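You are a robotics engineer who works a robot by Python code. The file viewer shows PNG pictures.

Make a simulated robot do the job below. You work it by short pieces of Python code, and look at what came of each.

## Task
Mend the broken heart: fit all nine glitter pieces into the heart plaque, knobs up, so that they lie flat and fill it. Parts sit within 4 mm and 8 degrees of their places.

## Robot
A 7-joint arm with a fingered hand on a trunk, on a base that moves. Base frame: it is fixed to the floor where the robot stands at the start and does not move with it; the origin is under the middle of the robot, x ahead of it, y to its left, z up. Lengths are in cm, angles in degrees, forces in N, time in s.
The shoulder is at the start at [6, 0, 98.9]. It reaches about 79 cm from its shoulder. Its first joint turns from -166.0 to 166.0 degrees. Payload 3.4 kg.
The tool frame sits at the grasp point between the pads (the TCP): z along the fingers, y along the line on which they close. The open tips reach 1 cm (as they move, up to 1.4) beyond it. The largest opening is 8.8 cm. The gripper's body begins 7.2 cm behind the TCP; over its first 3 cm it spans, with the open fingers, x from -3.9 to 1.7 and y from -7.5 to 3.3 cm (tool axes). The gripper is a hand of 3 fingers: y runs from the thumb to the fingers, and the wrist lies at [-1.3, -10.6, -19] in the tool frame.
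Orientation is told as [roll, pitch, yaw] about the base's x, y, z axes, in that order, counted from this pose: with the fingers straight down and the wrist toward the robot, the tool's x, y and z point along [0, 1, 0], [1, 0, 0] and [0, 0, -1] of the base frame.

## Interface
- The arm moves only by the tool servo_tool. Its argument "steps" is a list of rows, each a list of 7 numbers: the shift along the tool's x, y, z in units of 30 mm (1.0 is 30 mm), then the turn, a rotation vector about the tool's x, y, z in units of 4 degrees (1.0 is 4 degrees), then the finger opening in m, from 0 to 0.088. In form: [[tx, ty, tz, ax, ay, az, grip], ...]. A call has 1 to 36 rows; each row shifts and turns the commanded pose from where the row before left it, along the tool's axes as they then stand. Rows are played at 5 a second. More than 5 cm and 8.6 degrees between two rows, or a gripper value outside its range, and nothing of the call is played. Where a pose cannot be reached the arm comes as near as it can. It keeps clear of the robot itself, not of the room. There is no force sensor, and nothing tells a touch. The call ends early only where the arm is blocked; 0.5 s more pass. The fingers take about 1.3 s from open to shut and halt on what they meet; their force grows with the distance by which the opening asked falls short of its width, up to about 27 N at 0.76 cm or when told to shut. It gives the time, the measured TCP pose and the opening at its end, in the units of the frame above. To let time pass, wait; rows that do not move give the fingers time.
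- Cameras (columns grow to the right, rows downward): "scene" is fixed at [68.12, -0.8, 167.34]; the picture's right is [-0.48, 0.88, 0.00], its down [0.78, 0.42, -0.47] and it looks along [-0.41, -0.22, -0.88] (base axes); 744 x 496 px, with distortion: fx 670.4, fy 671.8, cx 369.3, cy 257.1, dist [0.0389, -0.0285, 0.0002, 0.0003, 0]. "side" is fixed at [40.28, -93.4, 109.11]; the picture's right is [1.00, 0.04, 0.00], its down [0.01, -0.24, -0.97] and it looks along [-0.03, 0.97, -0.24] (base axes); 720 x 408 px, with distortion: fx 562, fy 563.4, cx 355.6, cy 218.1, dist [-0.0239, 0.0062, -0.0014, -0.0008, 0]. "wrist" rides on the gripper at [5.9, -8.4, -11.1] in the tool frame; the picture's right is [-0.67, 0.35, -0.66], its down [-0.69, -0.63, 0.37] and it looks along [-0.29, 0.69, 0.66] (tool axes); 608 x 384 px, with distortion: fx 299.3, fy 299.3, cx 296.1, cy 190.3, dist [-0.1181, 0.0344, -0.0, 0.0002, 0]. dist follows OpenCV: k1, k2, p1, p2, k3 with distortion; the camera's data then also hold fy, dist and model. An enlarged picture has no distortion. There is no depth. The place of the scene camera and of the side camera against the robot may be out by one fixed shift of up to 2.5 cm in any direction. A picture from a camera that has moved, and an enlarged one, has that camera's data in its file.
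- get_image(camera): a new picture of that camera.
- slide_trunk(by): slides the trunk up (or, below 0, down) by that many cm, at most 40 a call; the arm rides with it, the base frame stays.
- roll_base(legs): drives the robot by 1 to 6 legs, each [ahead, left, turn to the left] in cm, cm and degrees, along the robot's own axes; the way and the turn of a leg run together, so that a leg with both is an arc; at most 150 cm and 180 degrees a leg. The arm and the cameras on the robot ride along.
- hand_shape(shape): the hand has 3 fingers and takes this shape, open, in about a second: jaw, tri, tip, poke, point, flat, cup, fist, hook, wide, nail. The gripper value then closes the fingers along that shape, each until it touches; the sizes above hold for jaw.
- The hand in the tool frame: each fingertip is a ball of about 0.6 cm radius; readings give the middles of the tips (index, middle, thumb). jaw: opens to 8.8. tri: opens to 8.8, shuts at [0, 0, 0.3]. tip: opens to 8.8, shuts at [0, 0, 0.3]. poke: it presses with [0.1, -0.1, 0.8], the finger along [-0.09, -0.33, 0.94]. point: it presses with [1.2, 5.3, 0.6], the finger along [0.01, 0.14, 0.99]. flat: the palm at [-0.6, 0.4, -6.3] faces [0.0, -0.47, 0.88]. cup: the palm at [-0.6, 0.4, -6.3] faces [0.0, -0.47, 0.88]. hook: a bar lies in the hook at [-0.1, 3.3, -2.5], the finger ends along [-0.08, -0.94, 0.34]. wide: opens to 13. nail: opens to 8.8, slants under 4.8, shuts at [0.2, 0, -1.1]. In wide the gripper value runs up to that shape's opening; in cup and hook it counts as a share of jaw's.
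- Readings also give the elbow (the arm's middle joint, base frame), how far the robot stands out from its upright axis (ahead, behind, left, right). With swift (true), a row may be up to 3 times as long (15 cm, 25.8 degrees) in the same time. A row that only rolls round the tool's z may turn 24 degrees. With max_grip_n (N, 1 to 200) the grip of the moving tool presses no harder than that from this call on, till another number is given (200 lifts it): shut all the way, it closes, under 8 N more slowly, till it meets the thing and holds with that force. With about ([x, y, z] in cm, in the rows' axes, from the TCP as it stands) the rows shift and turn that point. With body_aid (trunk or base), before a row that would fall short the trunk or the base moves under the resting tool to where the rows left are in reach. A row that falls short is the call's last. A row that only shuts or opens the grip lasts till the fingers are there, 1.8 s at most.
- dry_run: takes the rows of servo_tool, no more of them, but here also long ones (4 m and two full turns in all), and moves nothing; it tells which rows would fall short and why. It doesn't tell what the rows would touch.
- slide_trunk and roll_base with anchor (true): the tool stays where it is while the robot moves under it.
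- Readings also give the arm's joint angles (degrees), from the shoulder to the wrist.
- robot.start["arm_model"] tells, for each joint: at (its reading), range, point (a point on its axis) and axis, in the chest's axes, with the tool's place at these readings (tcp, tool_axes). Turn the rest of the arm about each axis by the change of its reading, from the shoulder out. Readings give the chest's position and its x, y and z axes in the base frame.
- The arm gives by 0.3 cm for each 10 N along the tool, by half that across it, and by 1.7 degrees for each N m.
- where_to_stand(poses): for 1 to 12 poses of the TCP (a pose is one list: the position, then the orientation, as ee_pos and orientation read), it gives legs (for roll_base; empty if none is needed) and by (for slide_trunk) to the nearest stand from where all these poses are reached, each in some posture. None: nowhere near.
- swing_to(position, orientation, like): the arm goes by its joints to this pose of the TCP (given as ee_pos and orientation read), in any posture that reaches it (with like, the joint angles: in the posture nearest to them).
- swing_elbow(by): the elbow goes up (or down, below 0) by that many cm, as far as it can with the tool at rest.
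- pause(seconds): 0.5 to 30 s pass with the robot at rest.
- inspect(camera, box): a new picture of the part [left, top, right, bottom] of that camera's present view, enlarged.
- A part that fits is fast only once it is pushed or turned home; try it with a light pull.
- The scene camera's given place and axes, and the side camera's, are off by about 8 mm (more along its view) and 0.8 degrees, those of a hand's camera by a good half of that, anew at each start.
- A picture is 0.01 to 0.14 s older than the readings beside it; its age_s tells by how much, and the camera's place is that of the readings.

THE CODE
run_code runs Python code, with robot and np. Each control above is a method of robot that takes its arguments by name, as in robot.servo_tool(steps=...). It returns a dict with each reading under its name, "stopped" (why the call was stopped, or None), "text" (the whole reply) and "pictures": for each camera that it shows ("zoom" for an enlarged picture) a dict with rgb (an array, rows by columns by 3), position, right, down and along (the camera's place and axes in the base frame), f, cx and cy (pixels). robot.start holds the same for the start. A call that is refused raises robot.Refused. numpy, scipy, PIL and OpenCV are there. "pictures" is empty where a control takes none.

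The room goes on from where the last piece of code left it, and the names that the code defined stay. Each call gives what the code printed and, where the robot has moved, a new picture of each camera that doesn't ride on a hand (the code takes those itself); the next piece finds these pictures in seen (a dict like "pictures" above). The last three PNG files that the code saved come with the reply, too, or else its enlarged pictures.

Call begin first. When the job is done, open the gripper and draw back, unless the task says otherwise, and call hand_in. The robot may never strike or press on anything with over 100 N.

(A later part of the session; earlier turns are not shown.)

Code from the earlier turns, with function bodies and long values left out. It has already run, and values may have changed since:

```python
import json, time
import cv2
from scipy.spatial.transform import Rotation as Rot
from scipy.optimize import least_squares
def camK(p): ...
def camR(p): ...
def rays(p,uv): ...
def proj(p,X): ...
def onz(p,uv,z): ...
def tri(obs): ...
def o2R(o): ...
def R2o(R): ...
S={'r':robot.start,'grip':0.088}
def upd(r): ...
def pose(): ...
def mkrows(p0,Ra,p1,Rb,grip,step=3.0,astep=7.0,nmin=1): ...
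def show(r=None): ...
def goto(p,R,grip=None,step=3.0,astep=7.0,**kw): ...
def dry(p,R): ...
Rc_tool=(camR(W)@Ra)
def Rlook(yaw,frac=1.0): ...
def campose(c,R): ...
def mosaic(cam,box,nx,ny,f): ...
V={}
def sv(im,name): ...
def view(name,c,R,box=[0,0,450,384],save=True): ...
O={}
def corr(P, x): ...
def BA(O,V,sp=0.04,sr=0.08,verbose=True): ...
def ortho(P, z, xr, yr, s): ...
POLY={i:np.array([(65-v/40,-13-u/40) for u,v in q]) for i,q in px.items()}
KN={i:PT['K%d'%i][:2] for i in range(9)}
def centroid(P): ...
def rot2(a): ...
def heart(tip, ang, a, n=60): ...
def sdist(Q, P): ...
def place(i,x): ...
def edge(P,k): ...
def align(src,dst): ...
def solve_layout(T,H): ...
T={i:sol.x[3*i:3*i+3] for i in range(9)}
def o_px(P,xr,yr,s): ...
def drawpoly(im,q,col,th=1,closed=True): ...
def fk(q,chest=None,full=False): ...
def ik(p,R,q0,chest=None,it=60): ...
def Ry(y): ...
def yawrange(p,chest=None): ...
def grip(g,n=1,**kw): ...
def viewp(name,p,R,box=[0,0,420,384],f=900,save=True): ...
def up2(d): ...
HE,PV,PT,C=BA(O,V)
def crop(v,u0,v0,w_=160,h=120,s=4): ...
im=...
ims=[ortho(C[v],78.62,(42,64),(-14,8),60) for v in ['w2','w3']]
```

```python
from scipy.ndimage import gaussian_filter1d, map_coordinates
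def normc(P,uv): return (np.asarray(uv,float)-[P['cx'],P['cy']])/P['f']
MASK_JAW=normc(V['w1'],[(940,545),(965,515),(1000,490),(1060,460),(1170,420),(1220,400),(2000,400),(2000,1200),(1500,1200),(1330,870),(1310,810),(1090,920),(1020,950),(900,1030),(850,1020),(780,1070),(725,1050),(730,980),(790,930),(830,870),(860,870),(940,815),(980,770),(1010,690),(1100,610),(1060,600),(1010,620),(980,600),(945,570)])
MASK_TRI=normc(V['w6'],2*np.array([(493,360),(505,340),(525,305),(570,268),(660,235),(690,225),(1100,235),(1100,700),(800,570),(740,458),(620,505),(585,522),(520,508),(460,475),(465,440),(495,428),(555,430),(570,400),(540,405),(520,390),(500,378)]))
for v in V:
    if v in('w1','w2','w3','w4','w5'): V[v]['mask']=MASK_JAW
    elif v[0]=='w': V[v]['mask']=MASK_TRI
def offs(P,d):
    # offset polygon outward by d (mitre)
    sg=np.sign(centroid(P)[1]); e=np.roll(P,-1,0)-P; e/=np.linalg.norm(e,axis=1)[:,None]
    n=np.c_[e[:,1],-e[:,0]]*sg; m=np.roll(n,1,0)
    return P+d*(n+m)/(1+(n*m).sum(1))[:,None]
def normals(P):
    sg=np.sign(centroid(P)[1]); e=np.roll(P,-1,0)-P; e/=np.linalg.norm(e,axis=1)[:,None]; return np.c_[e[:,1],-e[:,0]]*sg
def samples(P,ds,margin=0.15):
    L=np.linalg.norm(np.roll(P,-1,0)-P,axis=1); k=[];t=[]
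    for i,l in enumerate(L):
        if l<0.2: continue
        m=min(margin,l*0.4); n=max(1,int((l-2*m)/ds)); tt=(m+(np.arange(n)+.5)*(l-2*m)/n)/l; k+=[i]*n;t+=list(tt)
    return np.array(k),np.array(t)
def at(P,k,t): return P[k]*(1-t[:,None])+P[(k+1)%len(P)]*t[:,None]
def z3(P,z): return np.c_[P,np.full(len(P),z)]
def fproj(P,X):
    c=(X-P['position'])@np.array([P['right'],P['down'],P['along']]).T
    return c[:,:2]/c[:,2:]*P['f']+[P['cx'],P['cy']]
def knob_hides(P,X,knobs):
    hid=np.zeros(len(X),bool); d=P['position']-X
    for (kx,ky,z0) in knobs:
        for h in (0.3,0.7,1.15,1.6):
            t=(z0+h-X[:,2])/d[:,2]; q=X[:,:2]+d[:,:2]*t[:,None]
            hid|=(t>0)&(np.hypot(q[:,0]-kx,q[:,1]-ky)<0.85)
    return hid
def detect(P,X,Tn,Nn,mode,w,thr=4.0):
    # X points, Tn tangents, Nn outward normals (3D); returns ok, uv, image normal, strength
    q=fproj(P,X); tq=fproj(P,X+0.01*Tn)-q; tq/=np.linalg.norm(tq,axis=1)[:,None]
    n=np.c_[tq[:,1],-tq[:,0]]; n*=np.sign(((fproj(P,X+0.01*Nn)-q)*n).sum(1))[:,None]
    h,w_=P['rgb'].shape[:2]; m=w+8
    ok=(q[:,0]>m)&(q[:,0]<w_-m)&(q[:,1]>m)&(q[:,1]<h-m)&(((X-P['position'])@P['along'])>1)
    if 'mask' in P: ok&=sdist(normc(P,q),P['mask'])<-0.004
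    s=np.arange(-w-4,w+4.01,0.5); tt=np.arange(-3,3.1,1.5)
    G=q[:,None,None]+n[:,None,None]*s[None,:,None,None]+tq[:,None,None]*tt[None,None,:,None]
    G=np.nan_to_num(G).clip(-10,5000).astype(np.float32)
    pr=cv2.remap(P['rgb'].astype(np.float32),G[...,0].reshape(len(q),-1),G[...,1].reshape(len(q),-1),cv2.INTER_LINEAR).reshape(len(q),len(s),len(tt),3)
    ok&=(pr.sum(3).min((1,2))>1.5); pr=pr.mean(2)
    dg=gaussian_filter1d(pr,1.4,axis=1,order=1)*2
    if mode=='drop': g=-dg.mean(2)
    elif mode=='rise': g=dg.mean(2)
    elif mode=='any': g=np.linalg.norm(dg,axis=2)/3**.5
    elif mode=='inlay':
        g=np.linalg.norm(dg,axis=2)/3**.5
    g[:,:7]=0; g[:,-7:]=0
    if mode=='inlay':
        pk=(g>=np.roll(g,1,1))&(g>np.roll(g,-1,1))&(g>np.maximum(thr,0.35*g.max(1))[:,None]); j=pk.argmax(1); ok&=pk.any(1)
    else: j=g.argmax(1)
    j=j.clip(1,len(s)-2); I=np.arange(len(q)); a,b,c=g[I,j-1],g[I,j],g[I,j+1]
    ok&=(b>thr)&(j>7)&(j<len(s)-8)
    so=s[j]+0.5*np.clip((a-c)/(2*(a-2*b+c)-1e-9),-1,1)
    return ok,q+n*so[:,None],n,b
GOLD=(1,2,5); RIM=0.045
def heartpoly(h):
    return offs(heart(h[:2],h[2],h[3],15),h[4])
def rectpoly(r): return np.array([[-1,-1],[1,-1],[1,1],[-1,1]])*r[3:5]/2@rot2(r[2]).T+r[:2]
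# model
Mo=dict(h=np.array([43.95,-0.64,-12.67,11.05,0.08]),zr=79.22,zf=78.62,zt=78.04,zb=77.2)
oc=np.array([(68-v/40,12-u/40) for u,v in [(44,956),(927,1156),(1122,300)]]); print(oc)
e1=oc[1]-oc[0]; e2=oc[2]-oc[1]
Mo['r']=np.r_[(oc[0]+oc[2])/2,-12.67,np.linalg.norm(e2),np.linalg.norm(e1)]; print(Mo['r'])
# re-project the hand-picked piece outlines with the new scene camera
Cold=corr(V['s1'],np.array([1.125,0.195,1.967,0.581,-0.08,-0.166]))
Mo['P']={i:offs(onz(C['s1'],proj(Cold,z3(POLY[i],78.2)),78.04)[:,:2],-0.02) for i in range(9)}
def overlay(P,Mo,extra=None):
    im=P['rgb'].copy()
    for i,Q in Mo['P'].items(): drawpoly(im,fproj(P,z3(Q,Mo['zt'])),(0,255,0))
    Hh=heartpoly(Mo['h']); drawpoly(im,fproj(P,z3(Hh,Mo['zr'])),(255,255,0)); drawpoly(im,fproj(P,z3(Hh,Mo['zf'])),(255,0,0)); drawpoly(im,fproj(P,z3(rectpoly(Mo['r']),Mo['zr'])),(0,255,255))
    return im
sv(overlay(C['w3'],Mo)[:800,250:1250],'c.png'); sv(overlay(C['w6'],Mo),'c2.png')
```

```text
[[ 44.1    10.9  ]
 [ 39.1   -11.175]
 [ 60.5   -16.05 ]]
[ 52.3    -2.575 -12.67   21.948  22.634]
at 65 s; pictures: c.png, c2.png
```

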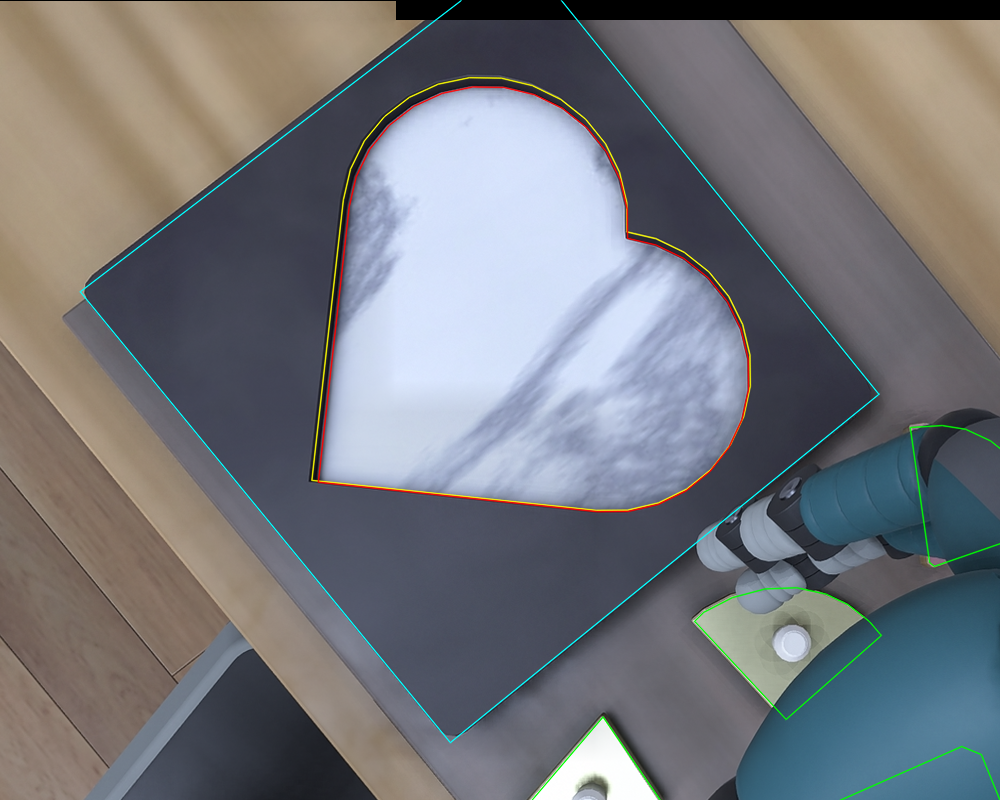

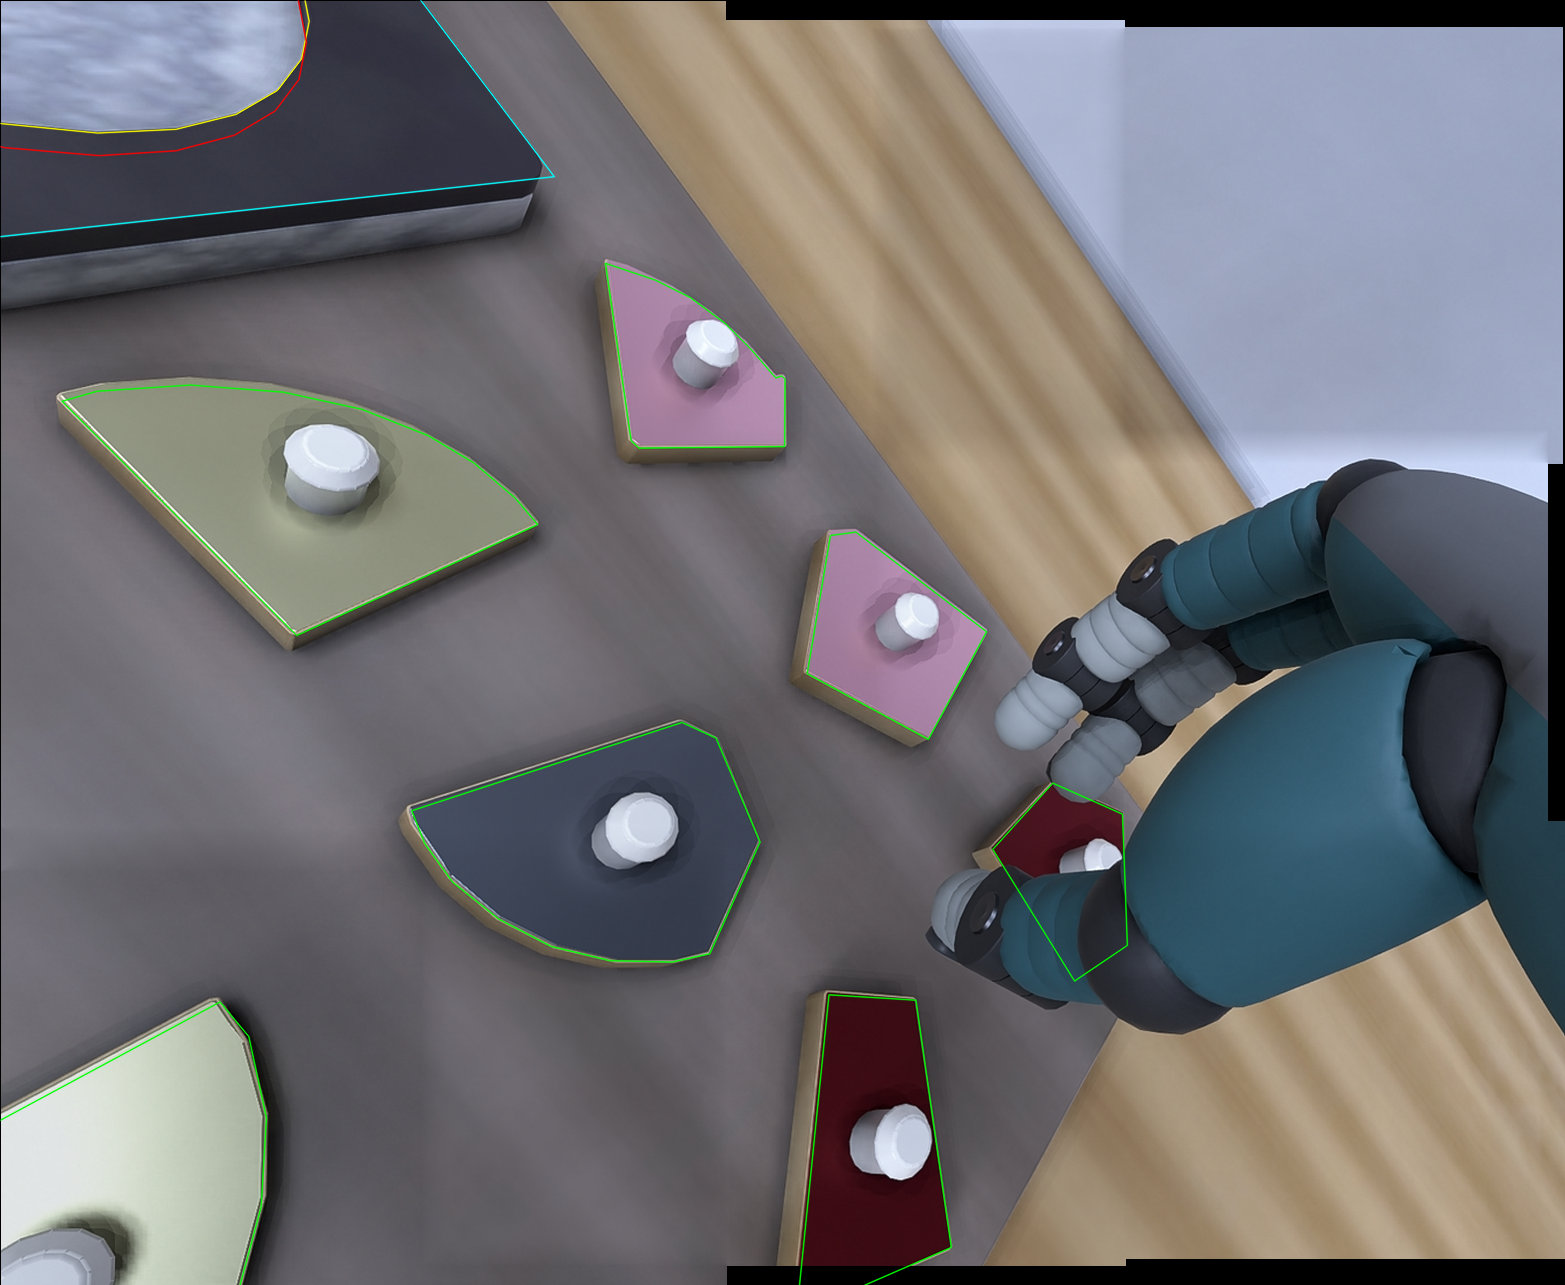

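```python
Mo['r']=np.array([52.32,-2.48,-12.67,21.95,22.85])
def feat3(Mo,key):
    kind=key[0]
    if kind=='in': return z3(Mo['P'][key[1]],Mo['zt'])
    if kind=='out': return z3(offs(Mo['P'][key[1]],RIM),Mo['zt']-0.03)
    if kind=='bot': return z3(offs(Mo['P'][key[1]],RIM),Mo['zb'])
    if kind=='hr': return z3(heartpoly(Mo['h']),Mo['zr'])
    if kind=='hf': return z3(heartpoly(Mo['h']),Mo['zf'])
    if kind=='rr': return z3(rectpoly(Mo['r']),Mo['zr'])
    if kind=='rf': return z3(rectpoly(Mo['r']),Mo['zf'])
def featobs(P,F,mode,w,ds,sel=None,knobs=(),margin=0.15,thr=4.0,hide=None):
    # F: 3D polygon.  sel: 'near' (outer side faces the camera), 'far' or None
    k,t=samples(F[:,:2],ds,margin); X=at(F,k,t); Tn=(np.roll(F,-1,0)-F)[k]; Tn/=np.linalg.norm(Tn,axis=1)[:,None]; Nn=z3(normals(F[:,:2])[k],0)
    d=P['position']-X; fac=(d*Nn).sum(1)/np.abs(d[:,2])
    keep=np.ones(len(k),bool)
    if sel is not None: keep=(fac>sel[0])&(fac<sel[1])
    if len(knobs): keep&=~knob_hides(P,X,knobs)
    if hide is not None: keep&=~hide(X)
    if not keep.any(): return None
    k,t,X,Tn,Nn=k[keep],t[keep],X[keep],Tn[keep],Nn[keep]
    ok,uv,n,st=detect(P,X,Tn,Nn,mode,w,thr)
    if not ok.any(): return None
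    return dict(k=k[ok],t=t[ok],uv=uv[ok],n=n[ok],st=st[ok])
def collect(P,Mo,w):
    kn=[(PT['K%d'%i][0],PT['K%d'%i][1],Mo['zt']) for i in range(9)]; out=[]
    def add(key,mode,sel,ds,wt,**kw):
        o=featobs(P,feat3(Mo,key),mode,w,ds,sel,kn,**kw)
        if o: o['key']=key;o['wt']=wt; out.append(o)
    for i in Mo['P']:
        if i in GOLD: add(('out',i),'drop',(-1.5,0.0),0.35,1); add(('out',i),'drop',(0.0,9),0.35,0.3)
        else: add(('in',i),'inlay',None,0.35,1)
    add(('hr',),'drop',(0.05,9),0.35,1); add(('hf',),'drop',(-9,-0.05),0.35,1)
    add(('rr',),'rise',(-9,-0.03),0.7,1,margin=1.0,thr=2); add(('rf',),'rise',(0.15,9),0.7,0.7,margin=1.0,thr=2)
    return out
def eres(P,F,o): return ((fproj(P,at(F,o['k'],o['t']))-o['uv'])*o['n']).sum(1)*o['wt']
from scipy.sparse import lil_matrix
def edgeBA(Mo,HE,PV,views,w,Mo0):
    def cam(v,he,pv): return corr(corr(V[v],he),pv) if V[v]['cam']=='wrist' else corr(V[v],pv)
    OB={v:collect(cam(v,HE,PV[v]),Mo,w) for v in views}
    nv=len(views); ids=list(Mo['P'])
    x0=np.r_[HE,np.ravel([PV[v] for v in views]),Mo['h'],Mo['r'],Mo['zr'],Mo['zf'],Mo['zt'],np.concatenate([Mo['P'][i].ravel() for i in ids])]
    def unpack(x):
        M=dict(Mo); he=x[:6]; pv=x[6:6+6*nv].reshape(-1,6); y=x[6+6*nv:]; M['h']=y[:5];M['r']=y[5:10];M['zr'],M['zf'],M['zt']=y[10:13]; y=y[13:];M['P']={}
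        for i in ids: n=Mo['P'][i].size; M['P'][i]=y[:n].reshape(-1,2); y=y[n:]
        return he,pv,M
    def res(x,split=False):
        he,pv,M=unpack(x); out=[he[:3]/0.1,he[3:]/0.12]; F={}; per={}
        for j,v in enumerate(views):
            P=cam(v,he,pv[j]); rr=[]
            for o in OB[v]:
                if o['key'] not in F: F[o['key']]=feat3(M,o['key'])
                rr.append(eres(P,F[o['key']],o))
            per[v]=np.concatenate(rr); e=per[v]/0.8
            out.append(np.sign(e)*np.sqrt(np.log1p(e*e))*0.5)
            out+= [pv[j,:3]/0.06,pv[j,3:]/0.12] if V[v]['cam']=='wrist' else [pv[j,:3]/2.0,pv[j,3:]/0.8]
        out[0]=he[:3]/0.4; out[1]=he[3:]/0.5
        out+=[(M['P'][i]-Mo0['P'][i]).ravel()/0.15 for i in ids]
        return per if split else np.concatenate(out)
    sol=least_squares(res,x0,max_nfev=8,x_scale='jac')
    he,pv,M=unpack(sol.x); per=res(sol.x,True)
    return M,he,dict(zip(views,pv)),per,OB
Mo0=dict(Mo); views=list(O); t0=time.time()
for w_ in (9,5):
    Mo,HE,PV,per,OB=edgeBA(Mo,HE,PV,views,w_,Mo0); print(time.time()-t0,HE,{k:v for k,v in Mo.items() if k!='P'})
for v in views: print(v,PV[v],len(per[v]),np.median(np.abs(per[v])).round(2),(np.abs(per[v])>2).mean().round(2))
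```

```text
31.04769515991211 [ 0.014 -0.264  0.061 -0.375 -0.055  0.264] {'h': array([ 43.834,  -0.621, -12.649,  11.131,   0.05 ]), 'zr': np.float64(79.25446442484119), 'zf': np.float64(78.59816651872978), 'zt': np.float64(78.10839158350011), 'zb': 77.2, 'r': array([ 52.289,  -2.527, -12.656,  21.947,  22.914])}
53.13699173927307 [ 0.014 -0.26   0.062 -0.37  -0.056  0.276] {'h': array([ 43.833,  -0.613, -12.659,  11.136,   0.049]), 'zr': np.float64(79.24547855150367), 'zf': np.float64(78.59140881131852), 'zt': np.float64(78.10185831277099), 'zb': 77.2, 'r': array([ 52.291,  -2.518, -12.659,  21.952,  22.924])}
s1 [ 1.437 -0.135  1.788  0.377 -0.244 -0.105] 521 0.24 0.09
w1 [ 0.047 -0.044  0.045  0.019  0.094 -0.03 ] 379 0.12 0.0
w2 [-0.078  0.004 -0.06  -0.029 -0.082  0.04 ] 238 0.16 0.0
w3 [-0.002 -0.102 -0.079  0.147 -0.043  0.026] 333 0.09 0.01
w4 [ 0.024  0.011  0.099 -0.078  0.045  0.051] 376 0.2 0.04
w5 [-0.016  0.05  -0.061 -0.04   0.019 -0.032] 238 0.26 0.03
w6 [-0.037  0.027  0.074 -0.034  0.028 -0.059] 265 0.21 0.07
w7 [ 0.005 -0.049 -0.02   0.062 -0.013  0.043] 239 0.16 0.0
w8 [ 0.07   0.    -0.024  0.008  0.052 -0.021] 297 0.18 0.01
w9 [ 0.099  0.092  0.003 -0.057 -0.002 -0.004] 172 0.19 0.05
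w10 [-0.059  0.034 -0.005  0.039 -0.082  0.019] 127 0.07 0.0
w11 [-0.054 -0.03   0.03  -0.057 -0.02  -0.017] 339 0.1 0.01
d1 [-0.306  1.122  1.033 -0.291  0.419 -0.321] 540 0.24 0.02
at 65 s; pictures: none, as the robot has not moved
```

```python
def cam(v): return corr(corr(V[v],HE),PV[v]) if V[v]['cam']=='wrist' else corr(V[v],PV[v])
C={v:cam(v) for v in views}
for i in range(9):
    n='K%d'%i; X,e=tri([(C[v],O[v][n]) for v in views if n in O[v] and v!='d1']); PT[n]=X
    POLY[i]=offs(Mo['P'][i],RIM); KN[i]=centroid(POLY[i])[0]; print(i,X,KN[i],X[:2]-KN[i])
HP=heartpoly(Mo['h'])
sol=solve_layout(T,HP); T={i:sol.x[3*i:3*i+3].copy() for i in range(9)}
print('gaps',sol.x[27:],'res',sol.fun.round(2))
for i in range(9): print(i,T[i])
# bottom of the pieces from the side view
for (u,v),k in [((697,730),'3a'),((1130,792),'6e'),((1067,600),'7a'),((237,674),'0a'),((537,388),'2d')]:
    top,_=tri([(C[x],O[x][k]) for x in views if k in O[x]]); d=rays(C['d1'],(u,v))[0]; o=C['d1']['position']; t=((top-o)[:2]@d[:2])/(d[:2]@d[:2]); print(k,top,o+t*d)
# fingertips in wrist view and scene view at w6
rd=V['w6']['reading']; print(rd['fingertips'])
Rt=o2R(rd['orientation']); tips=np.array(rd['ee_pos'])+np.array(rd['fingertips'])@Rt.T
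print(tips, fproj(C['w6'],tips))
for v in views:
    if V[v]['cam']=='wrist':
        rd=V[v]['reading']; Ra=o2R(rd['orientation']); pf,Rf=fk(rd['joint angles'],np.array(rd['chest position']))
        print(v,Ra.T@(C[v]['position']-rd['ee_pos']),np.degrees(Rot.from_matrix((camR(C[v])@Ra)@Rc_tool.T).as_rotvec()),'fk',Rf.T@(C[v]['position']-pf),np.degrees(Rot.from_matrix((camR(C[v])@Rf)@Rc_tool.T).as_rotvec()))
```

```text
0 [ 36.831 -35.679  79.546] [ 36.854 -35.702] [-0.023  0.023]
1 [ 38.887 -26.529  79.58 ] [ 38.901 -26.537] [-0.014  0.008]
2 [ 40.487 -17.072  79.739] [ 40.492 -17.105] [-0.005  0.033]
3 [ 46.431 -37.58   79.486] [ 46.429 -37.575] [ 0.002 -0.004]
4 [ 48.427 -28.636  79.542] [ 48.46  -28.676] [-0.033  0.039]
5 [ 50.531 -19.404  79.454] [ 50.501 -19.453] [0.031 0.049]
6 [ 55.966 -39.941  79.505] [ 55.947 -39.981] [0.019 0.04 ]
7 [ 57.98  -30.776  79.504] [ 58.029 -30.843] [-0.049  0.066]
8 [ 60.03  -21.623  79.54 ] [ 60.084 -21.661] [-0.054  0.038]
gaps [0.142 0.07 ] res [ 0.01 -0.02 -0.    0.06 -0.03 -0.   -0.   -0.    0.02  0.02 -0.01  0.01 -0.01 -0.02 -0.01  0.02  0.01 -0.   -0.02 -0.01  0.01  0.02 -0.01 -0.
  0.02 -0.    0.01  0.    0.    0.   -0.01 -0.01 -0.04 -0.03  0.01  0.02  0.01  0.    0.01  0.01 -0.    0.01 -0.04 -0.03 -0.01  0.    0.03  0.01
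 -0.02 -0.01 -0.01 -0.01  0.02  0.03  0.02  0.01  0.04  0.   -0.01 -0.03  0.01  0.    0.   -0.    0.02 -0.03 -0.02  0.01 -0.01  0.   -0.   -0.01
 -0.    0.01  0.01  0.01  0.01  0.   -0.    0.01  0.02  0.01  0.   -0.01]
0 [  53.557    2.952 -169.661]
1 [ 58.326   3.158 111.222]
2 [ 49.524   0.296 140.098]
3 [46.988 -2.432 94.57 ]
4 [ 57.537  -7.107 160.547]
5 [  54.108  -10.284 -129.535]
6 [53.759 -2.491 75.118]
7 [ 50.766  -6.561 -59.72 ]
8 [ 58.61   -1.404 -44.736]
3a [ 45.505 -40.666  78.104] [ 45.506 -40.666  77.212]
6e [ 55.197 -42.914  78.1  ] [ 55.272 -42.938  77.201]
7a [ 55.958 -33.479  78.028] [ 56.034 -33.499  77.142]
0a [ 34.172 -38.428  78.048] [ 34.174 -38.428  77.179]
2d [ 42.009 -19.7    78.006] [ 42.095 -19.702  77.188]
[[0.71, 1.85, 0.33], [-0.73, 1.86, 0.31], [-0.04, -1.82, 0.23]]
[[ 50.953 -31.597  87.732]
 [ 50.958 -33.037  87.755]
 [ 47.28  -32.334  87.827]] [[1031.14   711.849]
 [1085.425  762.559]
 [ 981.971  908.775]]
w1 [  5.945  -8.254 -11.063] [ 0.279 -0.021 -0.286] fk [  5.959  -8.438 -11.053] [ 0.169 -0.169 -0.225]
w2 [  5.922  -8.202 -11.134] [ 0.378  0.042 -0.174] fk [  5.856  -8.365 -11.058] [ 0.202  0.026 -0.279]
w3 [  5.821  -8.278 -11.103] [ 0.152 -0.07  -0.289] fk [  5.888  -8.436 -10.953] [ 0.077 -0.095 -0.205]
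w4 [  5.925  -8.191 -11.165] [ 0.357 -0.087 -0.291] fk [  5.789  -8.484 -11.074] [ 0.141 -0.102 -0.349]
w5 [  5.976  -8.342 -11.146] [ 0.218 -0.007 -0.251] fk [  5.877  -8.551 -11.114] [ 0.167 -0.087 -0.326]
w6 [  6.026  -8.299 -11.087] [ 0.251 -0.098 -0.298] fk [  5.94   -8.504 -11.145] [ 0.192 -0.122 -0.118]
w7 [  5.901  -8.22  -11.043] [ 0.183  0.08  -0.302] fk [  5.79   -8.089 -11.088] [ 0.186  0.054 -0.382]
w8 [  6.004  -8.114 -11.179] [ 0.336 -0.123 -0.151] fk [  5.841  -8.109 -11.032] [ 0.313 -0.07  -0.239]
w9 [  5.876  -8.3   -10.978] [ 0.287 -0.096 -0.295] fk [  6.004  -8.343 -11.055] [ 0.132 -0.147 -0.292]
w10 [  6.077  -8.255 -11.145] [ 0.402  0.199 -0.147] fk [  6.073  -8.414 -11.129] [ 0.325 -0.056 -0.184]
w11 [  5.919  -8.144 -11.148] [ 0.361  0.123 -0.172] fk [  6.23   -8.312 -11.18 ] [ 0.238 -0.028 -0.228]
at 65 s; pictures: none, as the robot has not moved
```

```python
Mo['zb']=77.2
wv=[v for v in views if V[v]['cam']=='wrist']
pc_cal=np.mean([o2R(V[v]['reading']['orientation']).T@(C[v]['position']-V[v]['reading']['ee_pos']) for v in wv],0)
Rc_cal=Rot.from_matrix([camR(C[v])@o2R(V[v]['reading']['orientation']) for v in wv]).mean().as_matrix(); print(pc_cal)
def tool_of(Pc): R=camR(Pc).T@Rc_cal; return Pc['position']-R@pc_cal,R
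TH=Mo['zt']-Mo['zb']
LIN={i:Mo['P'][i]-KN[i] for i in range(9)}; LOUT={i:POLY[i]-KN[i] for i in range(9)}
# piece state: x,y,z(top),yaw,roll,pitch
ST={i:np.r_[KN[i],Mo['zt'],0,0,0] for i in range(9)}
def pR(s): return Rot.from_euler('xyz',[s[4],s[5],0],degrees=True).as_matrix()@Rot.from_euler('z',s[3],degrees=True).as_matrix()
def R2s(R):
    z=R[:,2]; ro=-np.degrees(np.arcsin(z[1])); pi=np.degrees(np.arctan2(z[0],z[2])); Rz=Rot.from_euler('xyz',[ro,pi,0],degrees=True).as_matrix().T@R
    return np.degrees(np.arctan2(Rz[1,0],Rz[0,0])),ro,pi
def pfeat(i,s,kind):
    L={'in':z3(LIN[i],0),'out':z3(LOUT[i],-0.03),'bot':z3(LOUT[i],-TH)}[kind]; return L@pR(s).T+s[:3]
def hides(P,X,skip=None,ids=range(9)):
    hid=knob_hides(P,X,[ST[i][:3] for i in ids]); d=P['position']-X
    for i in ids:
        if i==skip or np.linalg.norm(X[:,:2]-ST[i][:2],axis=1).min()>8: continue
        Q=pfeat(i,ST[i],'out')[:,:2]
        for z in ST[i][2]-np.array([0,0.3,0.6,0.9]):
            t=(z-X[:,2])/d[:,2]; hid|=(t>0.002)&(sdist(X[:,:2]+d[:,:2]*t[:,None],Q)>-0.06)
    return hid
def pobs(P,i,w,ds=0.25):
    out=[]; hd=lambda X: hides(P,X,i)
    def add(kind,mode,sel,wt,thr=4):
        o=featobs(P,pfeat(i,ST[i],kind),mode,w,ds,sel,hide=hd,thr=thr)
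        if o: o['key']=(kind,i);o['wt']=wt; out.append(o)
    if i in GOLD: add('out','any' if ST[i][1]>-14 else 'drop',(-1.8,0.0),1); add('out','drop',(0.0,9),0.4)
    else: add('in','inlay',None,1)
    return out
def sobs(P,w):
    out=[]; hd=lambda X: hides(P,X)
    for key,mode,sel,ds,wt,kw in [(('hr',),'drop',(0.05,9),0.3,1,{}),(('hf',),'drop',(-9,-0.05),0.3,1,{}),(('rr',),'rise',(-9,-0.03),0.5,1,dict(margin=1.0,thr=2)),(('rf',),'rise',(0.15,9),0.5,0.7,dict(margin=1.0,thr=2))]:
        hh=hd
        if key[0]=='hr': hh=lambda X: hd(X)|np.any([sdist(X[:,:2],pfeat(i,ST[i],'out')[:,:2])>-0.9 for i in range(9)],0)
        o=featobs(P,feat3(Mo,key),mode,w,ds,sel,hide=hh,**kw)
        if o: o['key']=key;o['wt']=wt;o['F']=feat3(Mo,key); out.append(o)
    return out
def rob(e,c=1.0): e=e/c; return np.sign(e)*np.sqrt(np.log1p(e*e))*0.5
def fitcam(P0,skip=(),ws=(16,8,4),verbose=True):
    Pb=corr(P0,HE); x=np.zeros(6)
    for w in ws:
        P=corr(Pb,x); OB=sobs(P,w)
        for i in range(9):
            if i in skip: continue
            for o in pobs(P,i,w): o['F']=pfeat(i,ST[i],o['key'][0]); o['wt']*=0.7; OB.append(o)
        def res(x):
            P=corr(Pb,x); return np.concatenate([rob(eres(P,o['F'],o),max(0.8,w/5)) for o in OB]+[x[:3]/0.07,x[3:]/0.12])
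        sol=least_squares(res,x); x=sol.x
    P=corr(Pb,x); e=np.concatenate([eres(P,o['F'],o) for o in OB]); P['OB']=OB
    if verbose: print(' cam corr',x,'sd',np.sqrt(np.diag(np.linalg.inv(sol.jac.T@sol.jac)))[:3],'n',len(e),'med',np.median(np.abs(e)).round(2),'out',(np.abs(e)>2).mean().round(2))
    return P
def fitpiece(Ps,i,sig=(0.3,0.3,0.3,3,3,3),ws=(14,7,4),verbose=True):
    s0=ST[i].copy(); sig=np.array(sig,float)
    for w in ws:
        OB=[(P,o) for P in Ps for o in pobs(P,i,w,0.15)]
        def res(s): return np.concatenate([rob(eres(P,pfeat(i,s,o['key'][0]),o),max(0.8,w/5)) for P,o in OB]+[(s-s0)/sig])
        sol=least_squares(res,ST[i]); ST[i]=sol.x
    e=np.concatenate([eres(P,pfeat(i,ST[i],o['key'][0]),o) for P,o in OB]) if OB else np.array([99.])
    for P in Ps: P.setdefault('PO',{})[i]=[o for Q,o in OB if Q is P]
    if verbose: print(' piece',i,ST[i],'sd',np.sqrt(np.diag(np.linalg.inv(sol.jac.T@sol.jac))).round(2),'n',len(e),'med',np.median(np.abs(e)).round(2),'out',(np.abs(e)>2).mean().round(2))
    return ST[i]
def snap(mask=MASK_TRI,box=[0,0,420,384]):
    P=mosaic('wrist',box,3,3,900); P['mask']=mask; return P
def cmove(p,R,g=None,step=3.0,astep=7.0,nmin=1,**kw):
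    if g is not None: S['grip']=g
    p0,Ra=S['cmd']; rows=mkrows(p0,Ra,p,R,S['grip'],step,astep,nmin)
    for i in range(0,len(rows),36):
        r=upd(robot.servo_tool(steps=rows[i:i+36],**kw))
        if r['stopped'] or 'short' in r['text']: print('STOPPED',r['text']); S['cmd']=pose(); raise RuntimeError('stopped')
    S['cmd']=(np.array(p,float),R); return r
def look(mask=MASK_TRI,skip=()):
    upd(robot.pause(seconds=0.5)); P=fitcam(snap(mask),skip); p,R=tool_of(P)
    print(' tool',p,R2o(R),'minus cmd',p-S['cmd'][0],np.degrees(Rot.from_matrix(R@S['cmd'][1].T).as_rotvec())); S['cmd']=(p,R); return P
S['cmd']=pose()
cmove([46.43,-37.575,86],Ry(-70)); cmove([46.43,-37.575,81.5],Ry(-70),step=1.5); show()
P=look()
sv(cv2.resize(P['rgb'],None,fx=0.6,fy=0.6,interpolation=cv2.INTER_AREA),'w.png')
```

```text
[  5.945  -8.236 -11.108]
t 70.1 [46.51, -37.74, 81.49] [0.1, -0.2, -70.0] open 2.23 J [-107.4, -49.8, -131.9, 89.5, -85.4, 46.7, 84.5] elb [14.89, -19.52, 114.08] stop None
 cam corr [ 0.048  0.032 -0.072  0.069 -0.022  0.021] sd [0.024 0.021 0.014] n 201 med 0.2 out 0.0
 tool [ 46.461 -37.782  81.545] [ -0.047  -0.258 -69.961] minus cmd [ 0.031 -0.207  0.045] [-0.258 -0.044  0.038]
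at 71 s; pictures: scene, side, w.png
```

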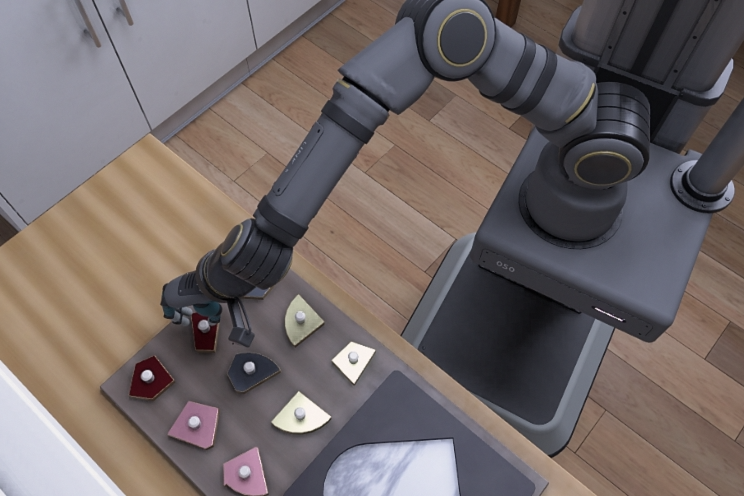

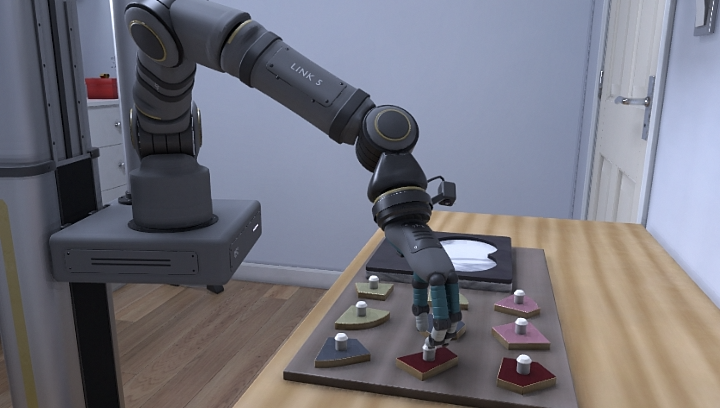

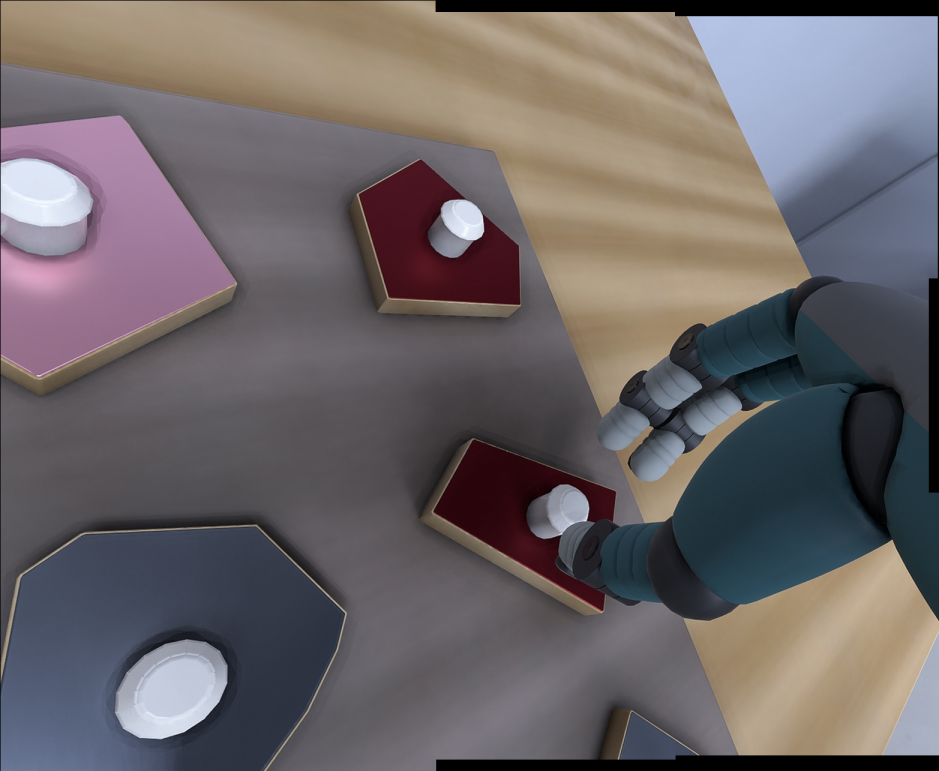

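```python
def zoomat(camn,X,half):
    P0=robot.start['pictures'][camn]; Pc=corr(P0,PV['d1' if camn=='side' else 's1']); u,v=proj(Pc,X)[0]
    h,w_=P0['rgb'].shape[:2]; hw=half*w_/h
    u=np.clip(u,hw,w_-hw); v=np.clip(v,half,h-half)
    Z=robot.inspect(camera=camn,box=[int(u-hw),int(v-half),int(u+hw),int(v+half)])['pictures']['zoom']
    Z=corr(Z,PV['d1' if camn=='side' else 's1']); Z['cam']=camn; return Z
GO=np.array([0,0.08,0])
R=Ry(-70); tgt=np.r_[KN[3],79.45]-R@GO
cmove(tgt,R,step=0.7); P=look(); show()
Zs=zoomat('side',np.r_[KN[3],79.5],34); Zc=zoomat('scene',np.r_[KN[3],79.5],42)
sv(Zs['rgb'],'zs.png'); sv(Zc['rgb'],'zc.png'); sv(P['rgb'][550:1150,650:1350],'w.png')
```

```text
cam corr [ 0.163  0.029 -0.116  0.034  0.059 -0.045] sd [0.02  0.017 0.011] n 184 med 0.27 out 0.0
 tool [ 46.402 -37.473  79.454] [ -0.076   0.15  -69.972] minus cmd [0.    0.028 0.004] [0.116 0.122 0.028]
t 72.2 [46.41, -37.5, 79.44] [-0.1, 0.3, -70.0] open 2.23 J [-104.3, -55.8, -126.6, 89.9, -93.1, 50.1, 87.1] elb [14.18, -21.52, 111.86] stop None
at 72 s; pictures: scene, side, zs.png, zc.png, w.png
```

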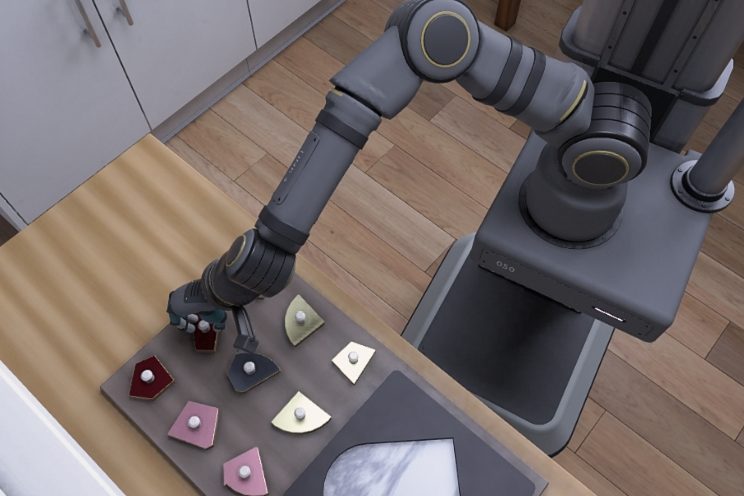

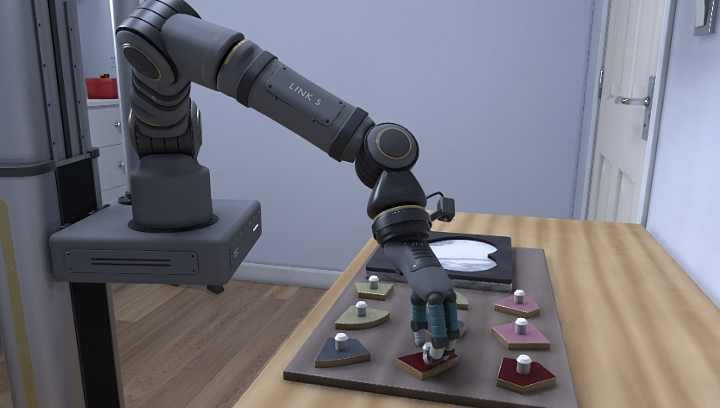

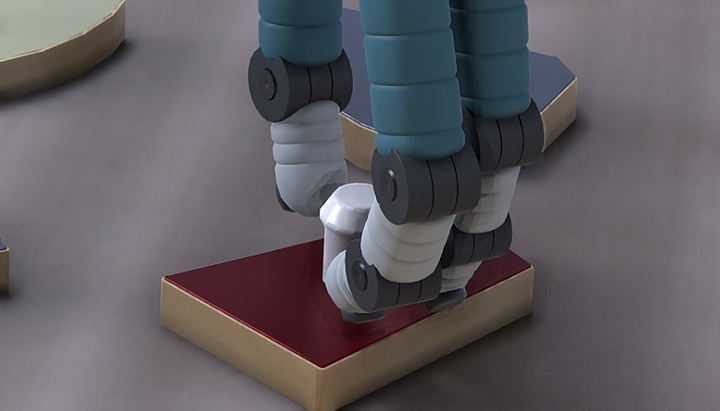

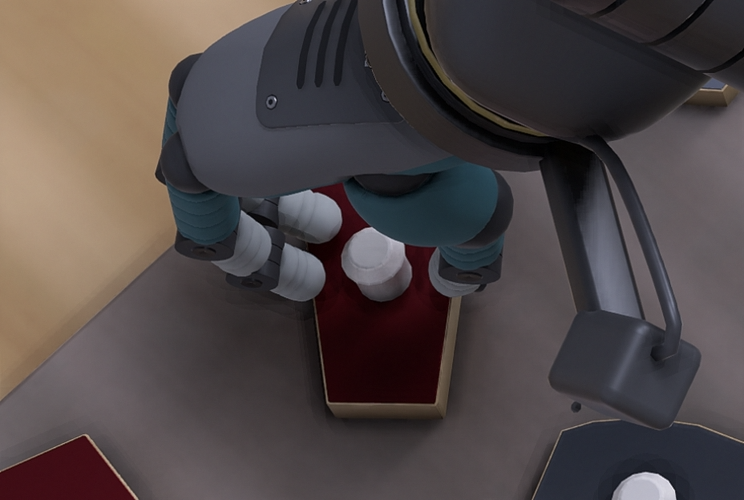

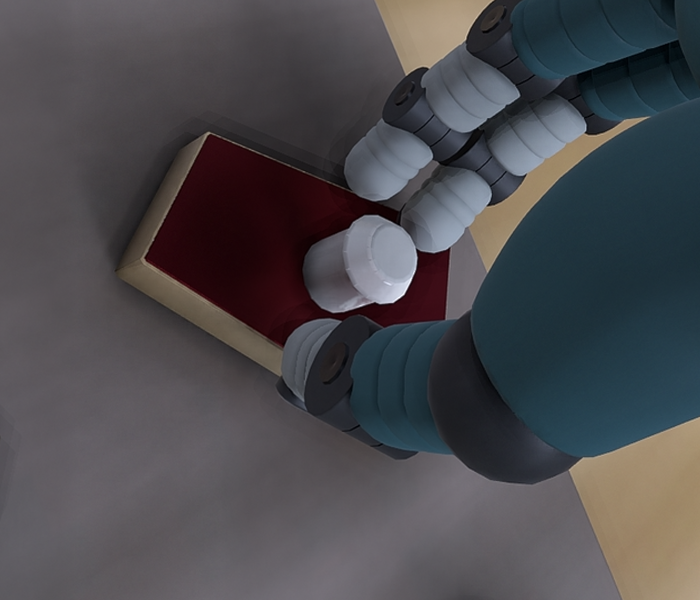

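```python
def drawtips(Pc,p,R,ft):
    im=Pc['rgb'].copy()
    for X in p+np.array(ft)@R.T:
        u,v=fproj(Pc,X[None])[0]; r=0.6*Pc['f']/((X-Pc['position'])@Pc['along']); cv2.circle(im,(int(u*16),int(v*16)),int(r*16),(0,255,0),1,cv2.LINE_AA,4)
    for h,r in [(0,0.64),(1.2,0.74),(1.62,0.45)]:
        t=np.linspace(0,2*np.pi,30); drawpoly(im,fproj(Pc,np.c_[KN[3][0]+r*np.cos(t),KN[3][1]+r*np.sin(t),np.full(30,78.1+h)]),(255,255,0))
    drawpoly(im,fproj(Pc,pfeat(3,ST[3],'in')),(0,255,255))
    return im
ft=[[0.70,1.82,0.33],[-0.73,1.82,0.35],[-0.02,-1.84,0.27]]
p,R=S['cmd']
a_=drawtips(Zs,p,R,ft)[100:400,150:550]; b_=drawtips(Zc,p,R,ft)[130:430,170:570]; c_=drawtips(P,p,R,ft)[670:970,800:1200]
sv(cv2.resize(np.hstack([a_,b_,c_]),None,fx=1.4,fy=1.4,interpolation=cv2.INTER_CUBIC),'c.png')
```

```text
at 72 s; pictures: c.png
```

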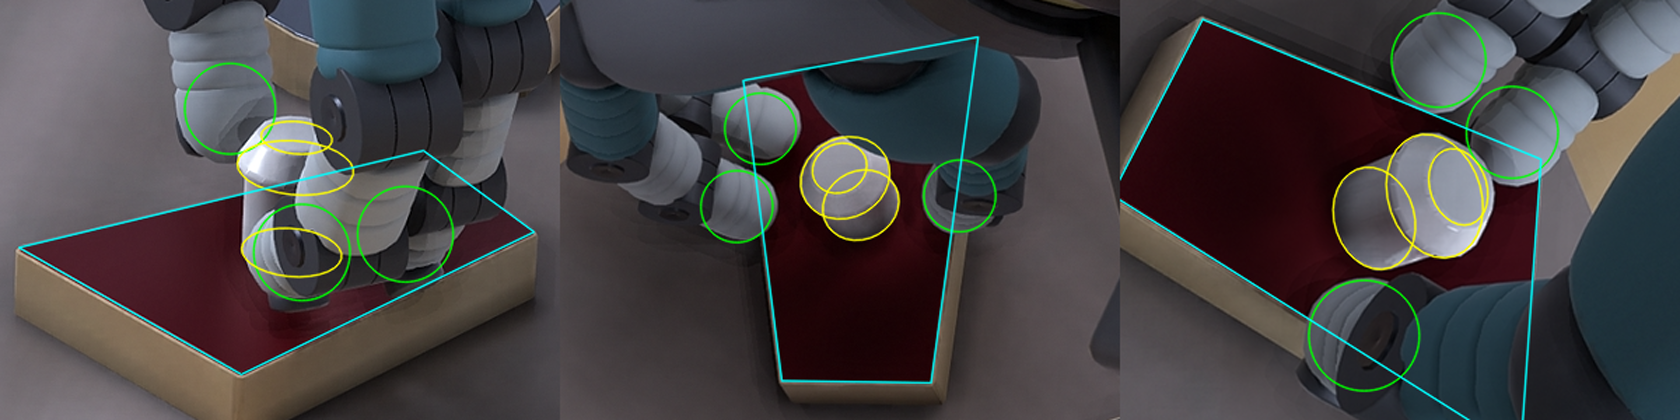

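```python
R=Ry(-70); cmove(np.r_[KN[3],79.25]-R@GO,R)
r=grip(0.0,1,max_grip_n=7); print(r['opening'],r['fingertips'])
r=upd(robot.pause(seconds=1.0)); print(r['opening'],r['fingertips']); show()
P=look(skip=(3,))
Zs=zoomat('side',np.r_[KN[3],79.5],34); Zc=zoomat('scene',np.r_[KN[3],79.5],42)
fitpiece([P],3)
sv(np.hstack([Zs['rgb'][:,100:620],Zc['rgb'][40:451,100:620]]),'zs.png');  sv(P['rgb'][400:1200,600:1560],'w.png')
```

```text
0.56 [[0.7, 0.99, 0.42], [-0.82, 0.88, 0.23], [-0.05, -0.88, 0.15]]
0.6 [[0.75, 1.03, 0.38], [-0.67, 0.91, 0.24], [-0.05, -0.88, 0.15]]
t 75.0 [46.31, -37.48, 79.34] [0.0, -0.2, -69.9] open 0.6 J [-104.3, -55.7, -126.9, 90.4, -94.0, 49.7, 88.2] elb [14.18, -21.52, 111.86] stop None
 cam corr [ 0.11   0.011 -0.082  0.014  0.028  0.045] sd [0.02  0.017 0.012] n 152 med 0.31 out 0.0
 tool [ 46.38  -37.504  79.343] [ -0.006  -0.376 -69.978] minus cmd [-0.022 -0.004  0.093] [-0.355 -0.123  0.022]
 piece 3 [ 46.48  -37.703  78.049   0.275   1.173   0.049] sd [0.01 0.09 0.12 0.38 1.07 0.52] n 47 med 0.06 out 0.02
at 76 s; pictures: scene, side, zs.png, w.png
```

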